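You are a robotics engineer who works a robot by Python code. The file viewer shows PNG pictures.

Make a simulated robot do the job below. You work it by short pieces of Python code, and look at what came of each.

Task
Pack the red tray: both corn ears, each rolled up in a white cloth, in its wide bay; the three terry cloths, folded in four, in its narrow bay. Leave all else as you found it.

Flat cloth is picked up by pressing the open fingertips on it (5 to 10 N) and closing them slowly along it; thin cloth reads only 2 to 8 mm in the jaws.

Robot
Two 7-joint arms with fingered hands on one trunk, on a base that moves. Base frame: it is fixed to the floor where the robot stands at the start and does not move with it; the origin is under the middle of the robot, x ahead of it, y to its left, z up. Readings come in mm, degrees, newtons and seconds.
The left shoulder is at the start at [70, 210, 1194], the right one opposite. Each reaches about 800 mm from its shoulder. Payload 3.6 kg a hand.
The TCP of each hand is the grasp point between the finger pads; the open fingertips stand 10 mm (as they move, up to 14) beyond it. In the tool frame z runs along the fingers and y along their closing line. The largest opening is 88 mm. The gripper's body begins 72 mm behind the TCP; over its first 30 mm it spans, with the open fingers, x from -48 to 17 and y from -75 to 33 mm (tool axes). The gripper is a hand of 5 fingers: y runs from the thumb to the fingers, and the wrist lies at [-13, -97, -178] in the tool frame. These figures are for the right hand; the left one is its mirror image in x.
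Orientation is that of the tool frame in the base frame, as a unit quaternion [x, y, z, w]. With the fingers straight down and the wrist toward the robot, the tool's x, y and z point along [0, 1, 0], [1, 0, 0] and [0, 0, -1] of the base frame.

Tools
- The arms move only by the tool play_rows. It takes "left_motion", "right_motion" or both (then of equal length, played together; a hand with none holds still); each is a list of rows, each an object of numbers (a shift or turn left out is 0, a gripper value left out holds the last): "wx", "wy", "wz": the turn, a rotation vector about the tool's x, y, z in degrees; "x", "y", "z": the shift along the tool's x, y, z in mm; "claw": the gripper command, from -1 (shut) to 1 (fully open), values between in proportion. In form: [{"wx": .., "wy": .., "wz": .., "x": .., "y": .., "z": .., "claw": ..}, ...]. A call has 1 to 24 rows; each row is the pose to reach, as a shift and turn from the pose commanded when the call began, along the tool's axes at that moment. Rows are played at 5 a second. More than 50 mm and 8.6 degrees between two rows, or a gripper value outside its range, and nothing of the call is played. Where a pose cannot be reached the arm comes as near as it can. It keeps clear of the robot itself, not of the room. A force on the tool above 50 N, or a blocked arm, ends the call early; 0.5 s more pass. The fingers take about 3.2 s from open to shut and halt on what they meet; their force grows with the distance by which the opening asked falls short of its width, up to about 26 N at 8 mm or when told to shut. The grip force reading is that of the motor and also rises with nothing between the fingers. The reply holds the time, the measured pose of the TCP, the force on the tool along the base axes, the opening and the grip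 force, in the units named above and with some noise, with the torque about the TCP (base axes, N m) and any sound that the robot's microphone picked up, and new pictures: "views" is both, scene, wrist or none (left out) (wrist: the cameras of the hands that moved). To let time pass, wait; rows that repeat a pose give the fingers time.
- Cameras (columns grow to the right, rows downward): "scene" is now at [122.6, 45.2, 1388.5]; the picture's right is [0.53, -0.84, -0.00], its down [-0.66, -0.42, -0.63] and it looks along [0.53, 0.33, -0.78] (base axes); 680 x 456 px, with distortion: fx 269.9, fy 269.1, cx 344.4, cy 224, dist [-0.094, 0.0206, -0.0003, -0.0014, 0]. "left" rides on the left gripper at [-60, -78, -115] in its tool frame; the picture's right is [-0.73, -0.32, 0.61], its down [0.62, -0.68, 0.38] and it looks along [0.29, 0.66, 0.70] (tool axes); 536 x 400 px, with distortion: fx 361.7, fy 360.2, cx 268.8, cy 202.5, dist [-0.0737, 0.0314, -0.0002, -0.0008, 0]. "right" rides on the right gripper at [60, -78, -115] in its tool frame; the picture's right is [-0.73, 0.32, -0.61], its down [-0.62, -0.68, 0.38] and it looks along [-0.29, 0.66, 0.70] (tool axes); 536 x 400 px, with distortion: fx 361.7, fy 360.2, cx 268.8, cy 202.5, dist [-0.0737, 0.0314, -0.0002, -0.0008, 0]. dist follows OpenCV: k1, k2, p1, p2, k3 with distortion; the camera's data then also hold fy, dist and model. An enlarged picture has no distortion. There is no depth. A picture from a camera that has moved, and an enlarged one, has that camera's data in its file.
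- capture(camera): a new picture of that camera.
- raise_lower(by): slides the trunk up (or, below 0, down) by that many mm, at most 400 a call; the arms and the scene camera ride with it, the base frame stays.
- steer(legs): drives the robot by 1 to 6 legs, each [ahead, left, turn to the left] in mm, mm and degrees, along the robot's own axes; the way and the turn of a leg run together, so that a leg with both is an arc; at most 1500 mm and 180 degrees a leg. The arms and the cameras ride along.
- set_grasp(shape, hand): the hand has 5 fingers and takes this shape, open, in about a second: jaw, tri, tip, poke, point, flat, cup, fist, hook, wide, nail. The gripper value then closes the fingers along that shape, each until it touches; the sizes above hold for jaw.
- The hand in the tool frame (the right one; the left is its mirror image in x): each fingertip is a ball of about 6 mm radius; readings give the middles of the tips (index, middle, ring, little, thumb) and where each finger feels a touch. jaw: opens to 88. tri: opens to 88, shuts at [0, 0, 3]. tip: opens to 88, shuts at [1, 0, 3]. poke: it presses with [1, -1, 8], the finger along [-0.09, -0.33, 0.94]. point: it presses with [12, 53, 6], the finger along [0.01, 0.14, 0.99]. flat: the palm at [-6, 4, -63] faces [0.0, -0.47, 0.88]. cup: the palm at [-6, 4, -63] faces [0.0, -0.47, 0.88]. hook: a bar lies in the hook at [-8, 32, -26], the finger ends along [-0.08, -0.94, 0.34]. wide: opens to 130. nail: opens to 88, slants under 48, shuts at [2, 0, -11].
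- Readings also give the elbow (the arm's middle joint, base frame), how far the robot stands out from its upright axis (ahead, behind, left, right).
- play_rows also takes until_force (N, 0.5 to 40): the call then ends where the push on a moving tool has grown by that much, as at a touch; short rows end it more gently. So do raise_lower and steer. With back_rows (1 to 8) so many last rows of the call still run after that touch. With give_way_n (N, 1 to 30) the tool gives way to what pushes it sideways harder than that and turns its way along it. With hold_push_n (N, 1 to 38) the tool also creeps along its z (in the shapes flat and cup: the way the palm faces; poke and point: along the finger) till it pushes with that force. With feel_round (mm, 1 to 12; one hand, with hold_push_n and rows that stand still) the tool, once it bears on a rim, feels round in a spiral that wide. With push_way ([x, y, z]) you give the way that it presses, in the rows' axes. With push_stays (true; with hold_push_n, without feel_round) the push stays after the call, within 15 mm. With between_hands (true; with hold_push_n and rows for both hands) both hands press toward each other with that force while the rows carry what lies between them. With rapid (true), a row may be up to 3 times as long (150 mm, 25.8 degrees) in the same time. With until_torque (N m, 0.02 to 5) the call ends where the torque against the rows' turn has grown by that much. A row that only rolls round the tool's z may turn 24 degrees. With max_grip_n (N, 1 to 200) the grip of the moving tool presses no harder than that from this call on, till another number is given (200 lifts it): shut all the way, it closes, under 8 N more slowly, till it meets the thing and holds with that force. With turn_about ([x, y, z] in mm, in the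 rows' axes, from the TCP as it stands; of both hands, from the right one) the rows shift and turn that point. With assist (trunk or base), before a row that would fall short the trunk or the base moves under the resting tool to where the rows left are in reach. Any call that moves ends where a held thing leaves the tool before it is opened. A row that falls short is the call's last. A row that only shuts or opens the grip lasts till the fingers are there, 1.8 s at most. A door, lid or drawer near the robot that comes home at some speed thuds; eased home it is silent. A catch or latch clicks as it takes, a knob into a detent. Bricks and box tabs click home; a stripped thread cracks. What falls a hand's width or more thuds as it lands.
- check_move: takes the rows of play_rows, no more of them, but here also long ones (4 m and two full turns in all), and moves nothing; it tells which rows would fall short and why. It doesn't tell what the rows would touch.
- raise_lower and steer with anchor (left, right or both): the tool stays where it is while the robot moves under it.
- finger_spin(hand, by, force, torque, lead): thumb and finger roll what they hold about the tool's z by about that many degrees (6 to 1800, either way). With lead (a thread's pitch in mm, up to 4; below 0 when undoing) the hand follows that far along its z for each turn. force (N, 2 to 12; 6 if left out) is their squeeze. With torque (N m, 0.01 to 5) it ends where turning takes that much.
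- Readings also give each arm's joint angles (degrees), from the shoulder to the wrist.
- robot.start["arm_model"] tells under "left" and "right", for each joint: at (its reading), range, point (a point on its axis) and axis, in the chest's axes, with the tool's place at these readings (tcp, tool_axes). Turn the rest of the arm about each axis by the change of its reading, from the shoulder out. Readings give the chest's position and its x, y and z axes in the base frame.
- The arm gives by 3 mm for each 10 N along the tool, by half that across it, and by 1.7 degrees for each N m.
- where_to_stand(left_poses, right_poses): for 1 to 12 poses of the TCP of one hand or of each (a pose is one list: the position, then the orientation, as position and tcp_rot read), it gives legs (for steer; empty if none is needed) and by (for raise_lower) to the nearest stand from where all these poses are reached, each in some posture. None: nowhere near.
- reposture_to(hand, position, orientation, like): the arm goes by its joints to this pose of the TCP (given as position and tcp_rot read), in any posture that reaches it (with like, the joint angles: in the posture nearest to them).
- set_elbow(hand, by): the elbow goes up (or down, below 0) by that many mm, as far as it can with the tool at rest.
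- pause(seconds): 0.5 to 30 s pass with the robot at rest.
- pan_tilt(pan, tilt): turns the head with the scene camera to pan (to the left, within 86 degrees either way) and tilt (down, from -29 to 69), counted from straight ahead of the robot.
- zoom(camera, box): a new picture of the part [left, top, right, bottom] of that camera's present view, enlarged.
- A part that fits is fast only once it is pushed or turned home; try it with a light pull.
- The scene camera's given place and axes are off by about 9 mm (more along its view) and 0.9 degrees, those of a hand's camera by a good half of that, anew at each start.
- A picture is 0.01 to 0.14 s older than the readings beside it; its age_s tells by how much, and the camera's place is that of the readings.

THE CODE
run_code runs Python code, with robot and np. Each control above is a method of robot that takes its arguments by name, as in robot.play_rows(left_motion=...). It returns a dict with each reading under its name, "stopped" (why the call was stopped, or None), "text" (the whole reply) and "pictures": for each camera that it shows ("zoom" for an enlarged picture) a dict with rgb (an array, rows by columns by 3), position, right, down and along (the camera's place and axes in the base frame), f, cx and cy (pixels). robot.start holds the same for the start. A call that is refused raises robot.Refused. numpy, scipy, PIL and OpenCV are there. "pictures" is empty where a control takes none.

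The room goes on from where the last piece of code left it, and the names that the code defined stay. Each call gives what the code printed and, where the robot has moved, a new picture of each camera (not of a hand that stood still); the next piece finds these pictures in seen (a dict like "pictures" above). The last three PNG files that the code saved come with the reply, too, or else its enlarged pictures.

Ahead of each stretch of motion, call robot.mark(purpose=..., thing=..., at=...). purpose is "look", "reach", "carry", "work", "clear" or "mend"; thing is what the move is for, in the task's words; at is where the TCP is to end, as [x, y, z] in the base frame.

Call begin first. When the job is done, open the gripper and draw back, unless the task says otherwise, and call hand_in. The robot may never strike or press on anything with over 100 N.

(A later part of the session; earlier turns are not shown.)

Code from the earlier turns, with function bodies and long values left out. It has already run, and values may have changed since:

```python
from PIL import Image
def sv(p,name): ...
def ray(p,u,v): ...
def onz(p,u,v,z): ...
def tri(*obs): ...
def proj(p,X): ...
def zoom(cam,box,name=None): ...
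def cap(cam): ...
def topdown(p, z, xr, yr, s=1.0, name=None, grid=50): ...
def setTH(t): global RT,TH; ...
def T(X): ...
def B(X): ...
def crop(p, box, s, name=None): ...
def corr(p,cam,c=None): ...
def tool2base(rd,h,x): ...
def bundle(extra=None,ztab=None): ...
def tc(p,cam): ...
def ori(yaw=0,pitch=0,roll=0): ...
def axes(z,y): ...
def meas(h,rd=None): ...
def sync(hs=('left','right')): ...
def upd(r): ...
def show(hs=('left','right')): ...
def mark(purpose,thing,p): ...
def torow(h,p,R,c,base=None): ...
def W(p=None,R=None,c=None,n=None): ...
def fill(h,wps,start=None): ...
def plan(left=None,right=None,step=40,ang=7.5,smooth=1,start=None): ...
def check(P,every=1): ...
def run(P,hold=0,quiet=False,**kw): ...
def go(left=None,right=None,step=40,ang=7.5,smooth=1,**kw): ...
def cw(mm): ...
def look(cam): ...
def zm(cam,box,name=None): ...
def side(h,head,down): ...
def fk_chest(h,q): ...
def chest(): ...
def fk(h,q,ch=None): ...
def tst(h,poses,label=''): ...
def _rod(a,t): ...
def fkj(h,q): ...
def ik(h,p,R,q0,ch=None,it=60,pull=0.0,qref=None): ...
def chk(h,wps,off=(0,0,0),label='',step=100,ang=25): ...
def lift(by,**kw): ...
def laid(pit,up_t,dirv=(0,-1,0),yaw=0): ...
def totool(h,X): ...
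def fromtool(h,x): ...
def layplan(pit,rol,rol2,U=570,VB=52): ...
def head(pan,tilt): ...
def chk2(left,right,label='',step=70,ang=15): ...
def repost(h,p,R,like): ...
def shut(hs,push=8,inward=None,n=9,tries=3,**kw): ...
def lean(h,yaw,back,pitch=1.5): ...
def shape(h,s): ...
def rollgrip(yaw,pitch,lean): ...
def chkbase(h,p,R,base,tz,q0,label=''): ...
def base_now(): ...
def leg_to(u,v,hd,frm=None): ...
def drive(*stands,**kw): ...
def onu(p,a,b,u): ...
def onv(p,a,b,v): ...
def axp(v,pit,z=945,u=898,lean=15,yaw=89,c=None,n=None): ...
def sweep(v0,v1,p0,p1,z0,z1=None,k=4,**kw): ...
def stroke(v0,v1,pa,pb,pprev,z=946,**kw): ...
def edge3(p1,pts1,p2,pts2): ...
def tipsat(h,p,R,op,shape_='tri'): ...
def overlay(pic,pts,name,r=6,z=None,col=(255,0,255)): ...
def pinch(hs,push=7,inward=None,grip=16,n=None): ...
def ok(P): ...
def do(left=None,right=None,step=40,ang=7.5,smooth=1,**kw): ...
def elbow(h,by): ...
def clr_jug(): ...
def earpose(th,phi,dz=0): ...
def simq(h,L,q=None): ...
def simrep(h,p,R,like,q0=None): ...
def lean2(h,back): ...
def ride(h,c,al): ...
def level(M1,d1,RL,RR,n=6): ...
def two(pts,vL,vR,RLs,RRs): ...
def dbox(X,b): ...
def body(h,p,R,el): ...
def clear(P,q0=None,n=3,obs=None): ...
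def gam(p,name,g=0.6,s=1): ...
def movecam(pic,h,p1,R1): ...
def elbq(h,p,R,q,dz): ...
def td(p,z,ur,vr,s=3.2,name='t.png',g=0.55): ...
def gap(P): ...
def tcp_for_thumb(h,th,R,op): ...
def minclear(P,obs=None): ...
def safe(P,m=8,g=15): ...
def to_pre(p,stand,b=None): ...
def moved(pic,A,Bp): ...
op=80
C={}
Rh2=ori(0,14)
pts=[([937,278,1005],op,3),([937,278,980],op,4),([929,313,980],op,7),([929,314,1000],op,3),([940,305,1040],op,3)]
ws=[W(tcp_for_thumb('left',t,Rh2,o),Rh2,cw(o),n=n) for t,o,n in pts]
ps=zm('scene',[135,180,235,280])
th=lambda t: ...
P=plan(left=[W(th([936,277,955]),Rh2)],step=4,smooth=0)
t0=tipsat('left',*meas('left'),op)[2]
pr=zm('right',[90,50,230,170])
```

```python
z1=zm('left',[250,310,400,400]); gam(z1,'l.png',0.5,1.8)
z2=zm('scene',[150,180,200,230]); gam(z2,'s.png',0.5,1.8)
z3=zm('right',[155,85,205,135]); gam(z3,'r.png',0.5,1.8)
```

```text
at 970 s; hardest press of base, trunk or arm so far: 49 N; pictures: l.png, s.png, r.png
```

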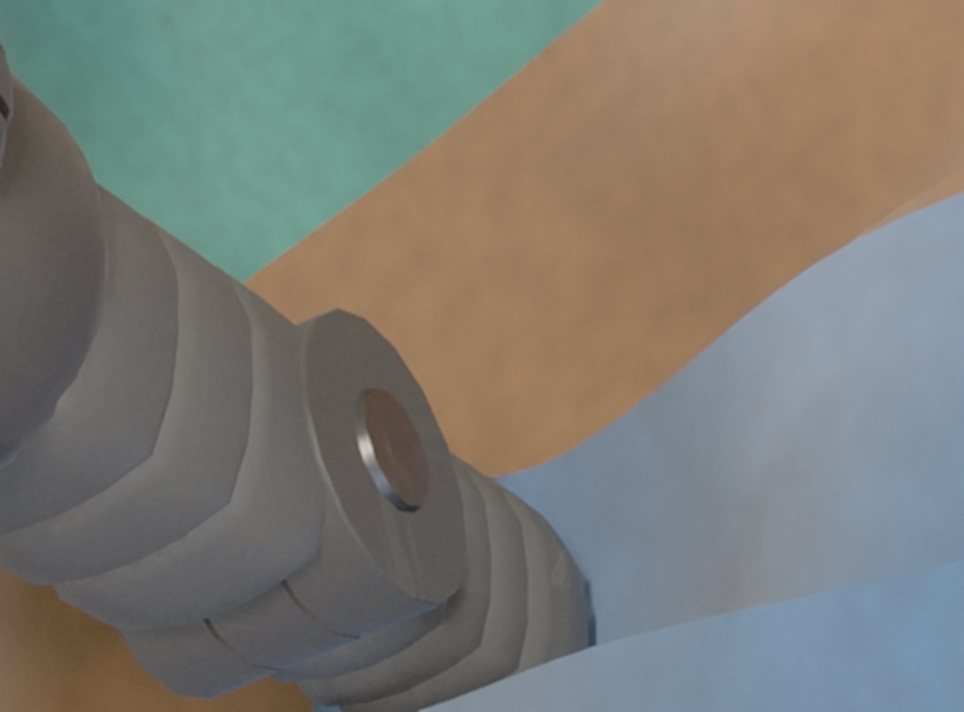

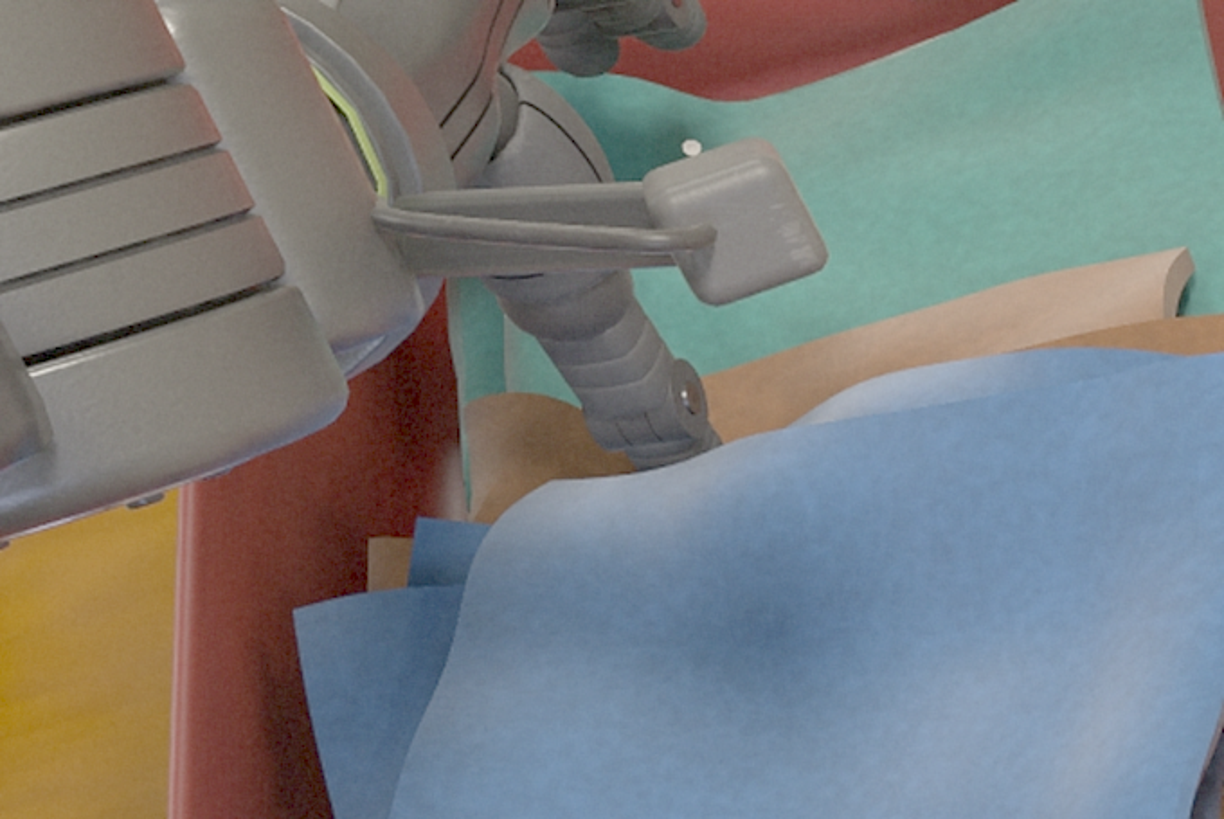

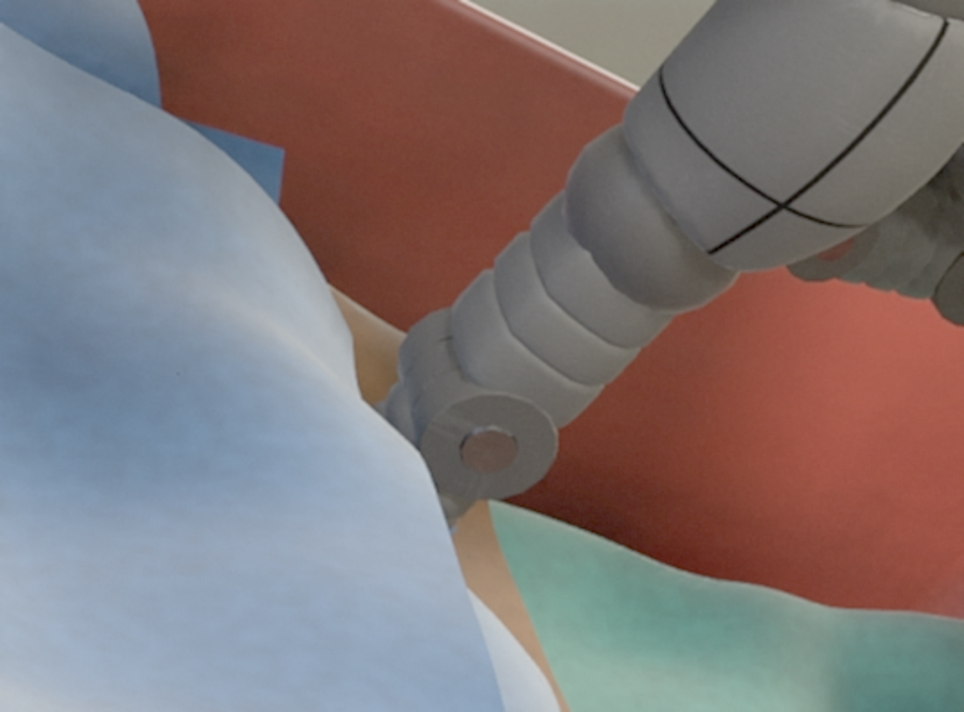

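```python
P=plan(left=[W(th([929,310,956.5]),Rh2)],step=5,smooth=0); safe(P)
r=run(P,until_force=6,hold=1)
z2=zm('scene',[135,180,235,280]); gam(z2,'s0.png',0.55,1.3)
t0=tipsat('left',*meas('left'),op)[2]; print('thumb',t0)
P=plan(left=[W(th(t0+[1,1,18]),Rh2,n=3),W(th(t0+[8,0,50]),Rh2,n=3),W(th([945,305,1045]),Rh2,n=2)],step=20); safe(P); run(P,hold=2)
pr=zm('right',[50,10,250,190]); gam(pr,'r.png',0.5,1.6)
ps=zm('scene',[135,180,235,280]); gam(ps,'s.png',0.55,1.8)
```

```text
left [(('knuck', 'trayL'), 33), (('palm', 'trayL'), 36), (('heel', 'trayL'), 62)]
gap (309, 'cam', 'knuck')
left joints allow a turn about the tool's z of: [50.0, -90.0] / hardest press of base, trunk or arm so far: 49 N / stops so far: 1
left: p=[974.5 309.5 969.9] z=[0.24, -0.0, -0.97] y=[0.97, 0.0, 0.24] F=[ 0.3 -2.9  1.5] w=81.4 gf=0.0 q=[75.0, 54.4, -112.5, 63.5, 26.7, -20.0, 86.8] elbow=[ 601.9  396.6 1284. ]
t 971.7 stopped None trunk z 1346.4
thumb [930.4 309.3 955.8]
left [(('knuck', 'trayL'), 38), (('palm', 'trayL'), 41), (('heel', 'trayL'), 67)]
gap (319, 'cam', 'knuck')
left_mean force: [0.22, -1.17, 0.16] / right_mean force: [2.66, -1.42, -1.73] / left joints allow a turn about the tool's z of: [10.0, -90.0] / hardest press of base, trunk or arm so far: 49 N / stops so far: 1
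left: p=[ 990.4  305.3 1058.1] z=[0.24, -0.0, -0.97] y=[0.97, 0.0, 0.24] F=[ 0.2 -1.1 -0.1] w=79.4 gf=0.0 q=[92.1, 57.2, -121.4, 70.5, 46.3, -24.6, 70.5] elbow=[ 601.9  408.  1337. ]
t 974.2 stopped None trunk z 1345.5
at 974 s; hardest press of base, trunk or arm so far: 49 N; pictures: scene, left, s0.png, r.png, s.png
```

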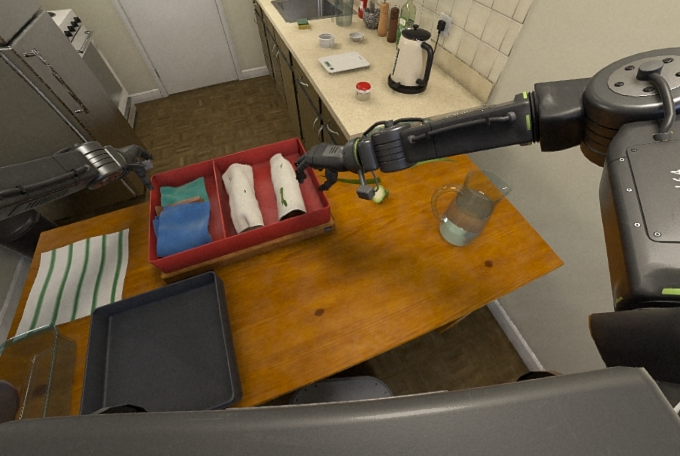

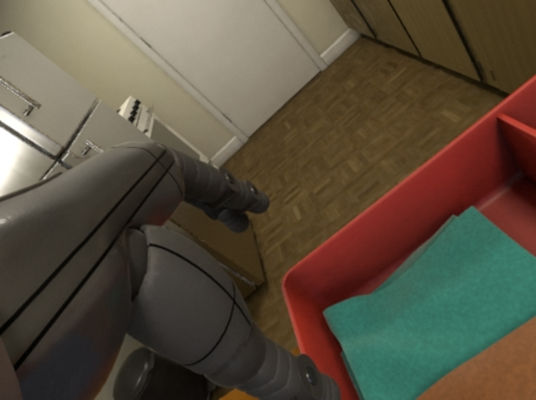

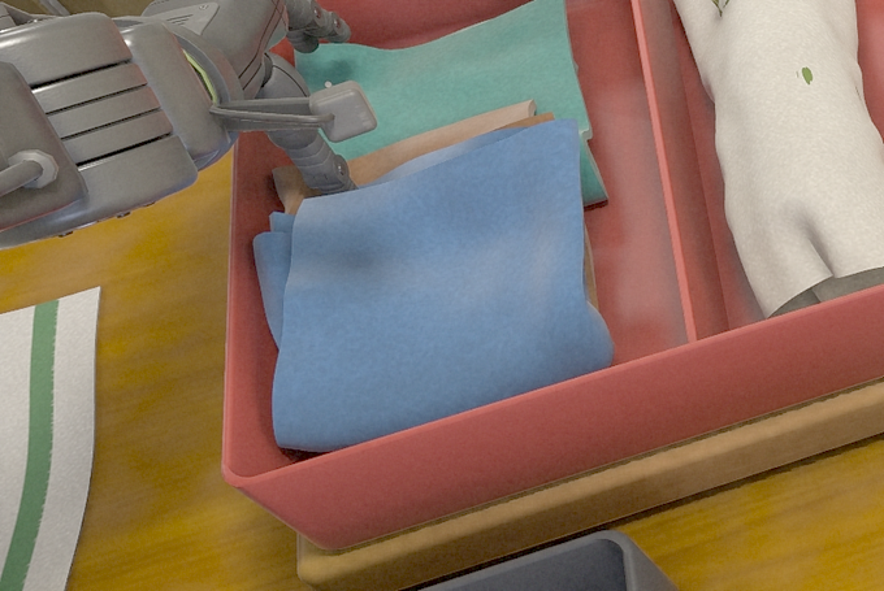

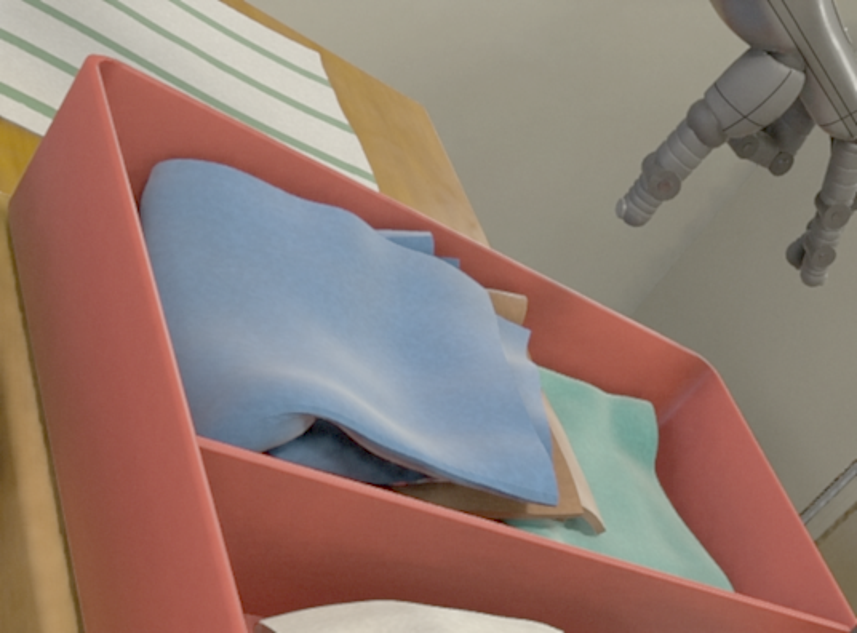

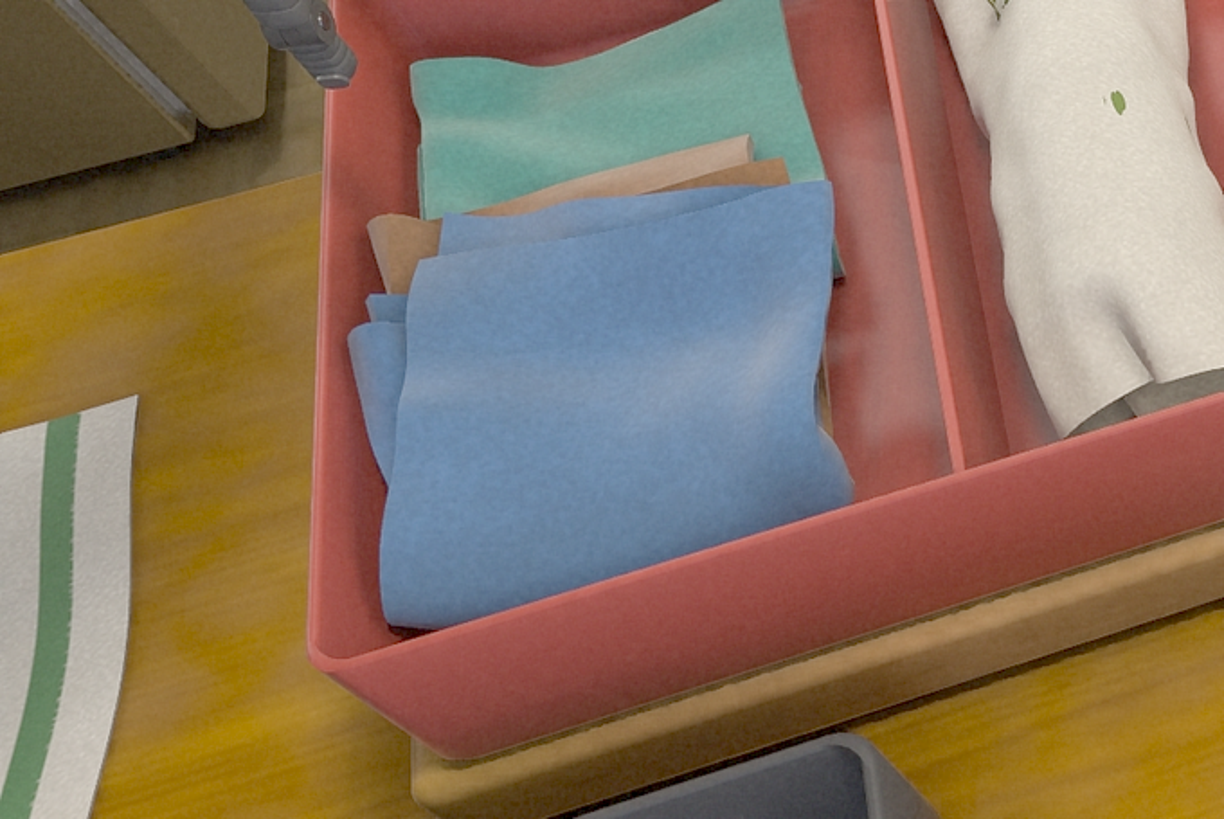

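```python
for nm,a,b in [('second',(443,213),(530,330)),('spine top',(831,182),(558,503)),('lower',(369,295),(459,259)),('inner',(356,326),(432,233)),('brown spine',(375,217),(526,297)),('brown 2nd',(750,136),(603,531)),('brown top',(784,159),(583,514))]:
    X,e=tri((ps,a[0]/1.8,a[1]/1.8),(pr,b[0]/1.6,b[1]/1.6)); print(nm,X,e)
print('top',[onz(ps,419/1.8,260/1.8,z).round() for z in (970,980)])
pw=zm('scene',[135,150,240,275]); gam(pw,'s.png',0.55,1.8)
td(pw,960,(760,1100),(150,360),s=3)
pl=zm('left',[270,150,536,400]); gam(pl,'l.png',0.55,1.5)
```

```text
second [945.8 313.5 970.3] [1.2, 1.2]
spine top [907.7 185.3 976.9] [1.3, 1.3]
lower [910.4 332.2 976.6] [1.1, 1.1]
inner [894.4 333.2 981. ] [1.4, 1.4]
brown spine [947.5 332.8 974.5] [1.2, 1.2]
brown 2nd [971.  221.8 945.5] [0.6, 0.6]
brown top [939.2 205.  962.1] [1.3, 1.3]
top [array([925., 321., 970.]), array([915., 315., 980.])]
at 974 s; hardest press of base, trunk or arm so far: 49 N; pictures: s.png, t.png, l.png
```

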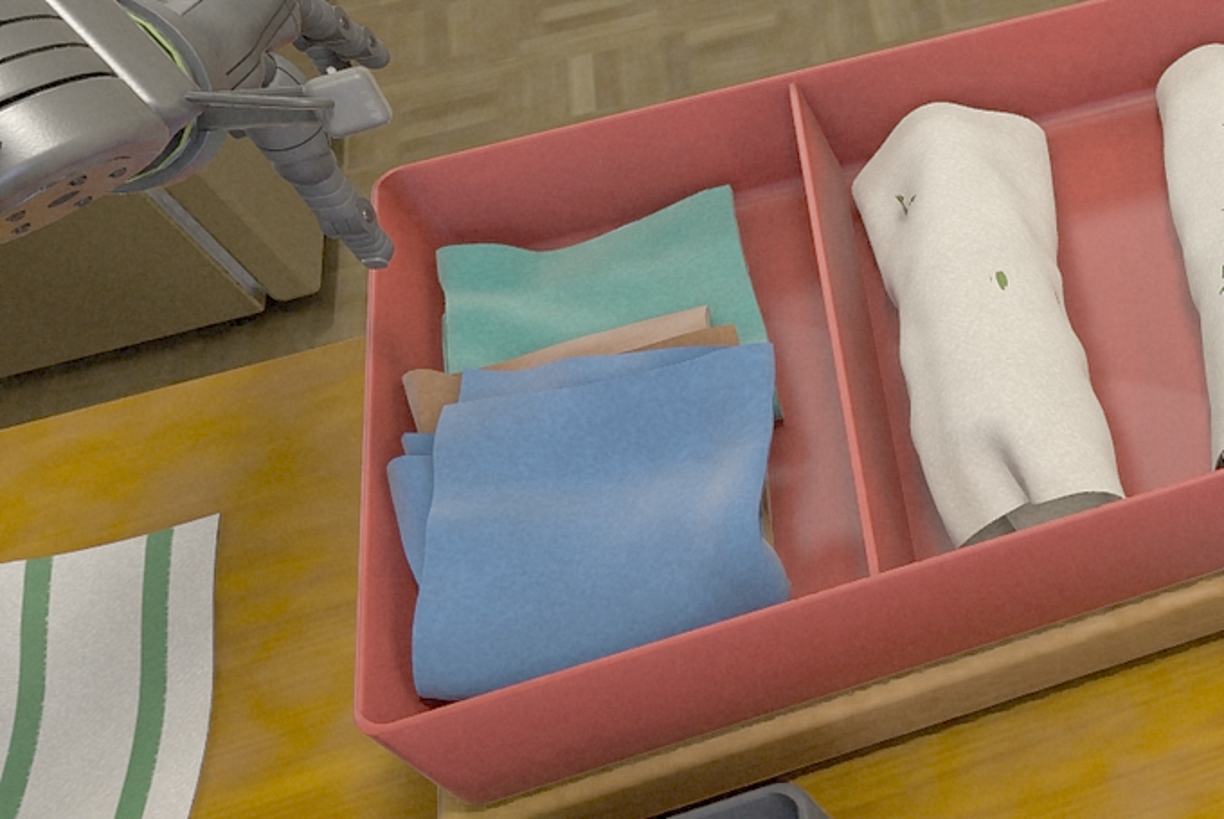

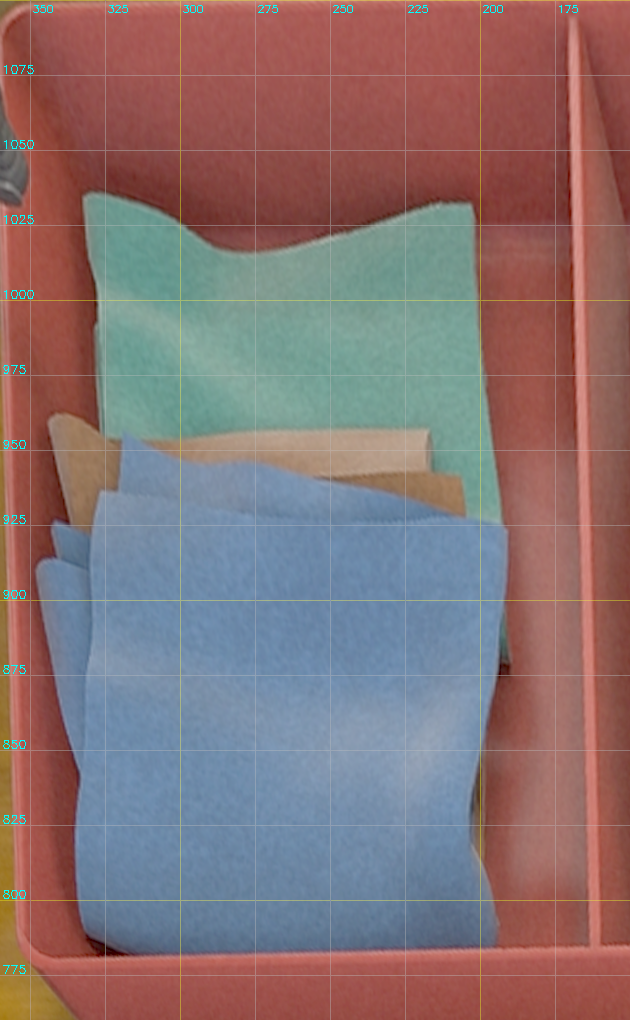

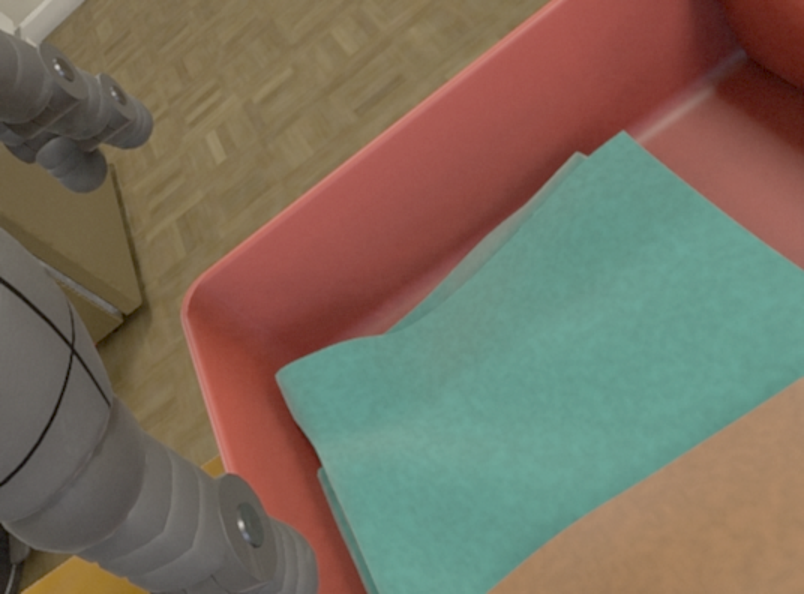

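```python
L=[W([900,330,1110],ori(-5,18),1),W([740,360,1120],ori(-15,22),1)]
R_=[W([690,-130,1125],ori(30,22),1),W([620,-215,1125],ori(5,24),1)]
P=plan(left=L,right=R_,step=32)
safe(P)
for h in P: print(h,simq(h,P[h])[-1][0].round(0))
mark('clear','red tray',[740,360,1120])
run(P,hold=6)
r=robot.pause(seconds=2); upd(r)
pw=zm('scene',[135,125,345,285]); gam(pw,'s.png',0.6,1.9)
sc=look('scene'); gam(sc,'sc.png',0.7,1.8)
Image.fromarray(robot.start['pictures']['scene']['rgb']).resize((1224,821),Image.BICUBIC).save('start.png')
```

```text
left [(('knuck', 'trayL'), 136), (('palm', 'trayL'), 137), (('heel', 'trayL'), 161)]
right [(('knuck', 'jug'), 146), (('palm', 'jug'), 148), (('heel', 'jug'), 168)]
gap (342, 'cam', 'knuck')
left [  96.  115. -114.  128.   39.  -23.   43.]
right [  83.   67. -107.  142.    6.  -55.   85.]
left_mean force: [0.31, -1.81, 0.73] / right_mean force: [2.04, -1.24, -1.36] / left joints allow a turn about the tool's z of: [10.0, -60.0] / right joints allow a turn about the tool's z of: [20.0, -50.0] / hardest press of base, trunk or arm so far: 49 N / stops so far: 1
left: p=[ 741.3  359.8 1119.5] z=[0.36, -0.1, -0.93] y=[0.9, -0.24, 0.37] F=[-0.2 -1.8  0.3] w=87.6 gf=0.1 q=[94.2, 114.6, -113.3, 127.4, 38.0, -22.3, 44.8] elbow=[ 336.5  532.4 1327. ]
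right: p=[ 620.4 -215.3 1124.6] z=[0.4, 0.03, -0.91] y=[0.91, 0.08, 0.4] F=[ 1.2 -2.  -1. ] w=83.0 gf=0.1 q=[83.2, 66.2, -107.3, 141.6, 6.5, -55.3, 84.9] elbow=[ 302.2 -478.2 1320. ]
t 977.4 stopped None trunk z 1346.2
at 979 s; hardest press of base, trunk or arm so far: 49 N; pictures: scene, right, left, s.png, sc.png, start.png
```

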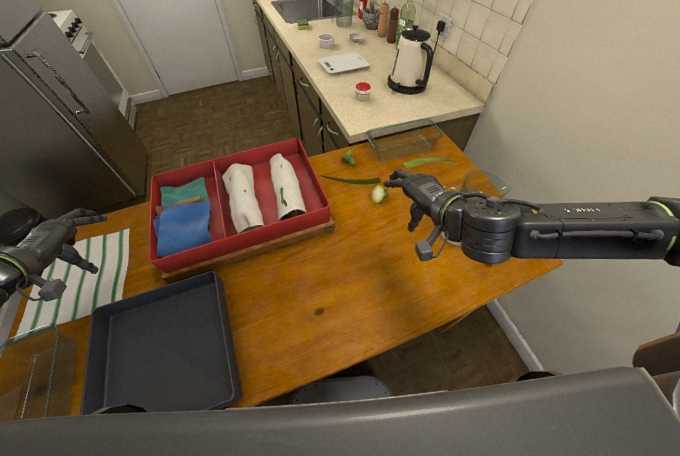

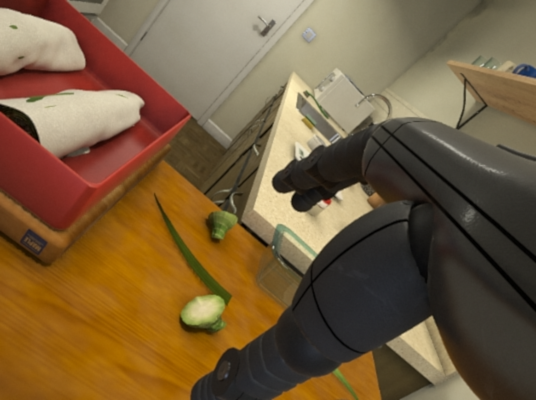

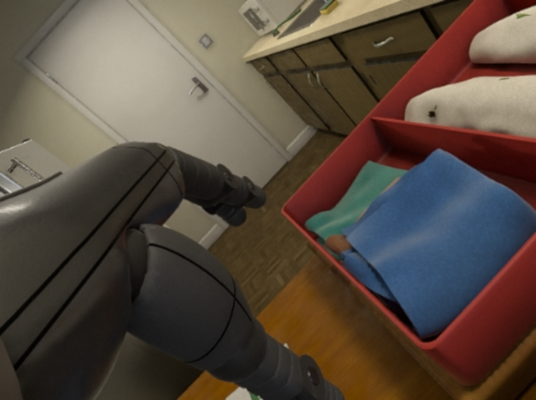

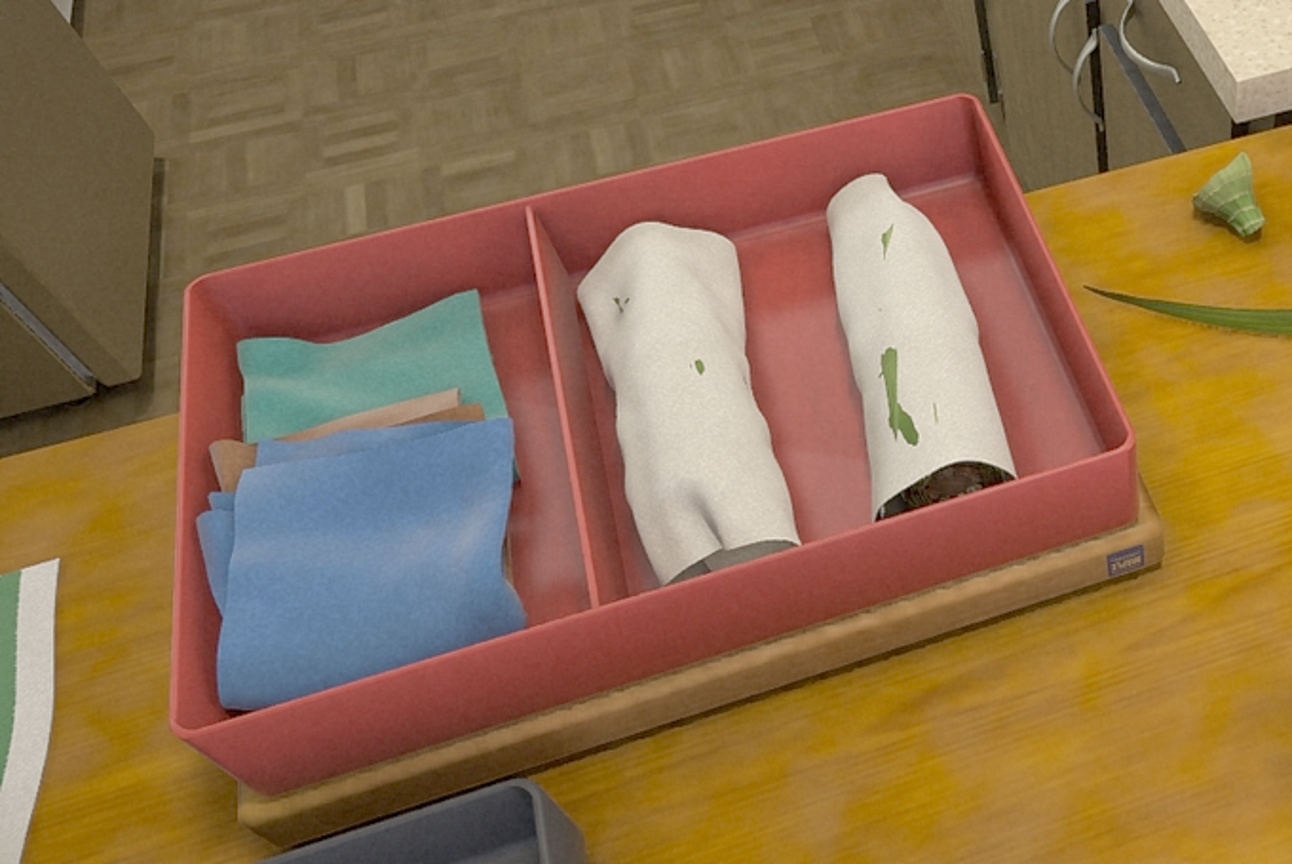

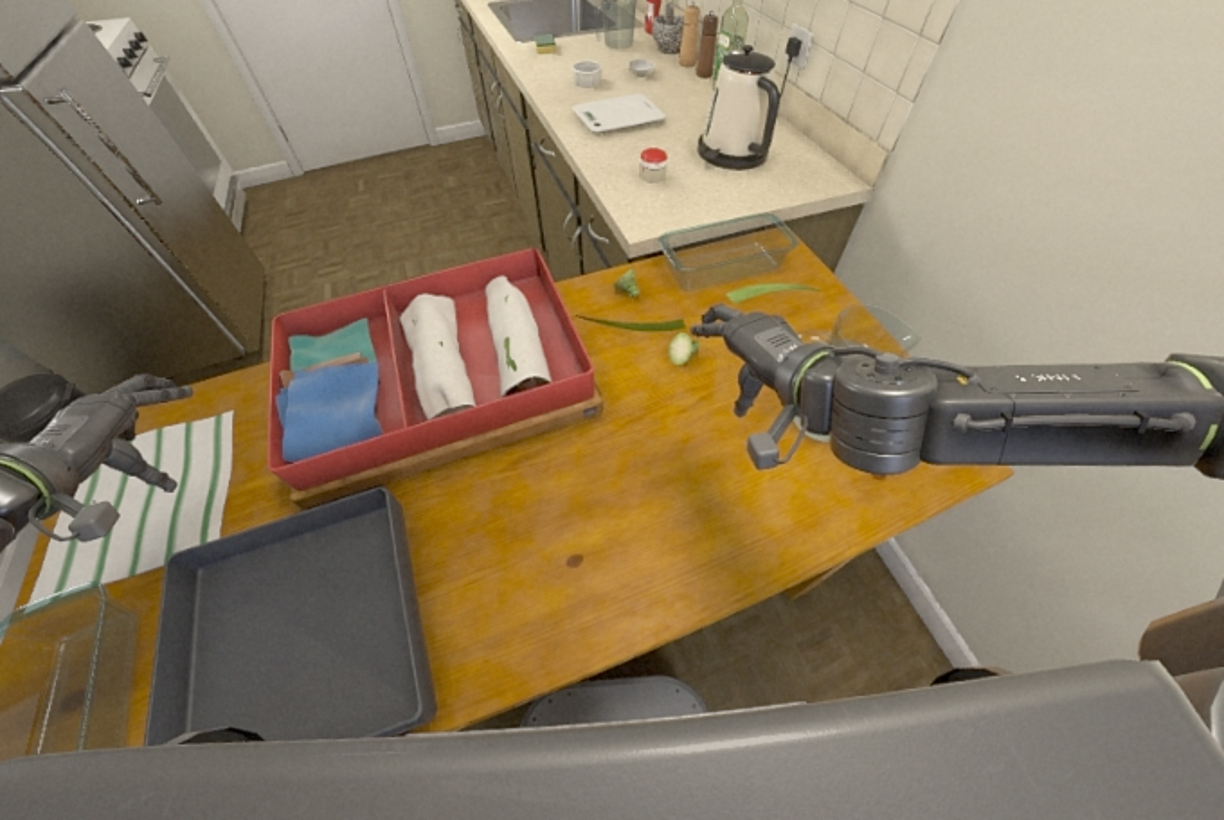

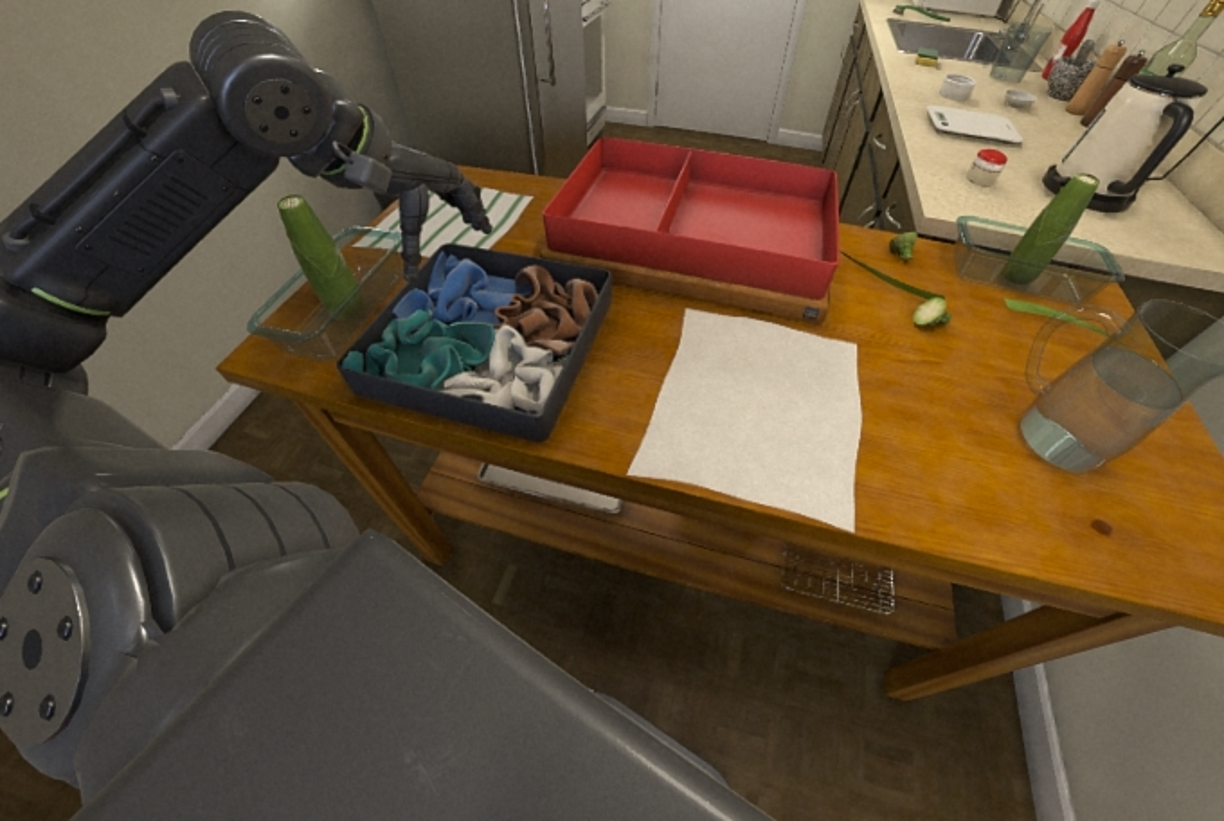

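```python
from PIL import Image
r = robot.capture(camera="scene")
im = r["pictures"]["scene"]["rgb"]
Image.fromarray(np.asarray(im).astype(np.uint8)).resize((1360,912), Image.LANCZOS).save("final_scene.png")
print(r["text"][:1500])
```

```text
taken
at 979 s; hardest press of base, trunk or arm so far: 49 N; pictures: final_scene.png
```

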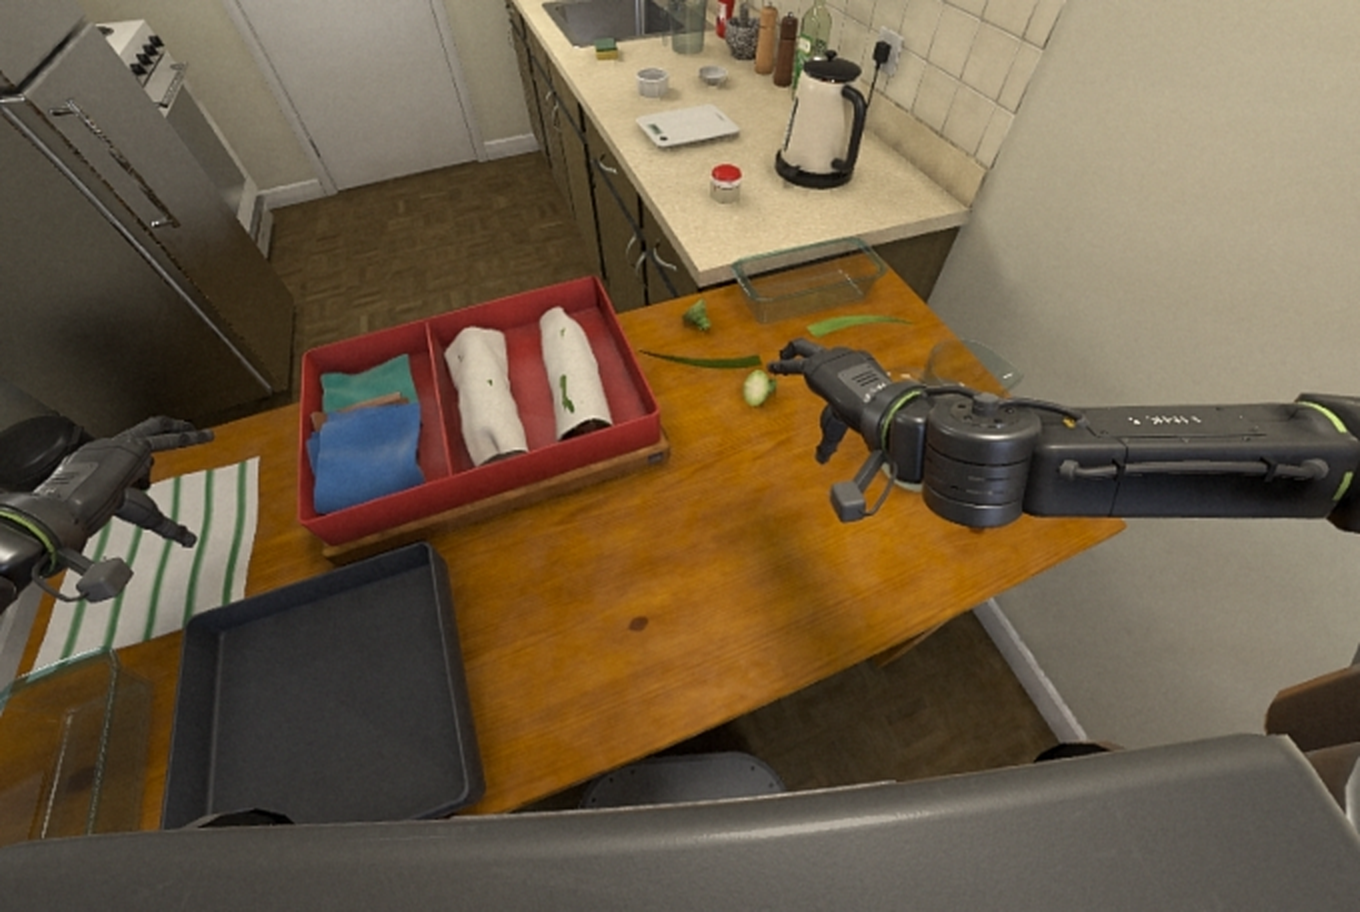

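Request:
hand_in()

```text
Handed in.
```

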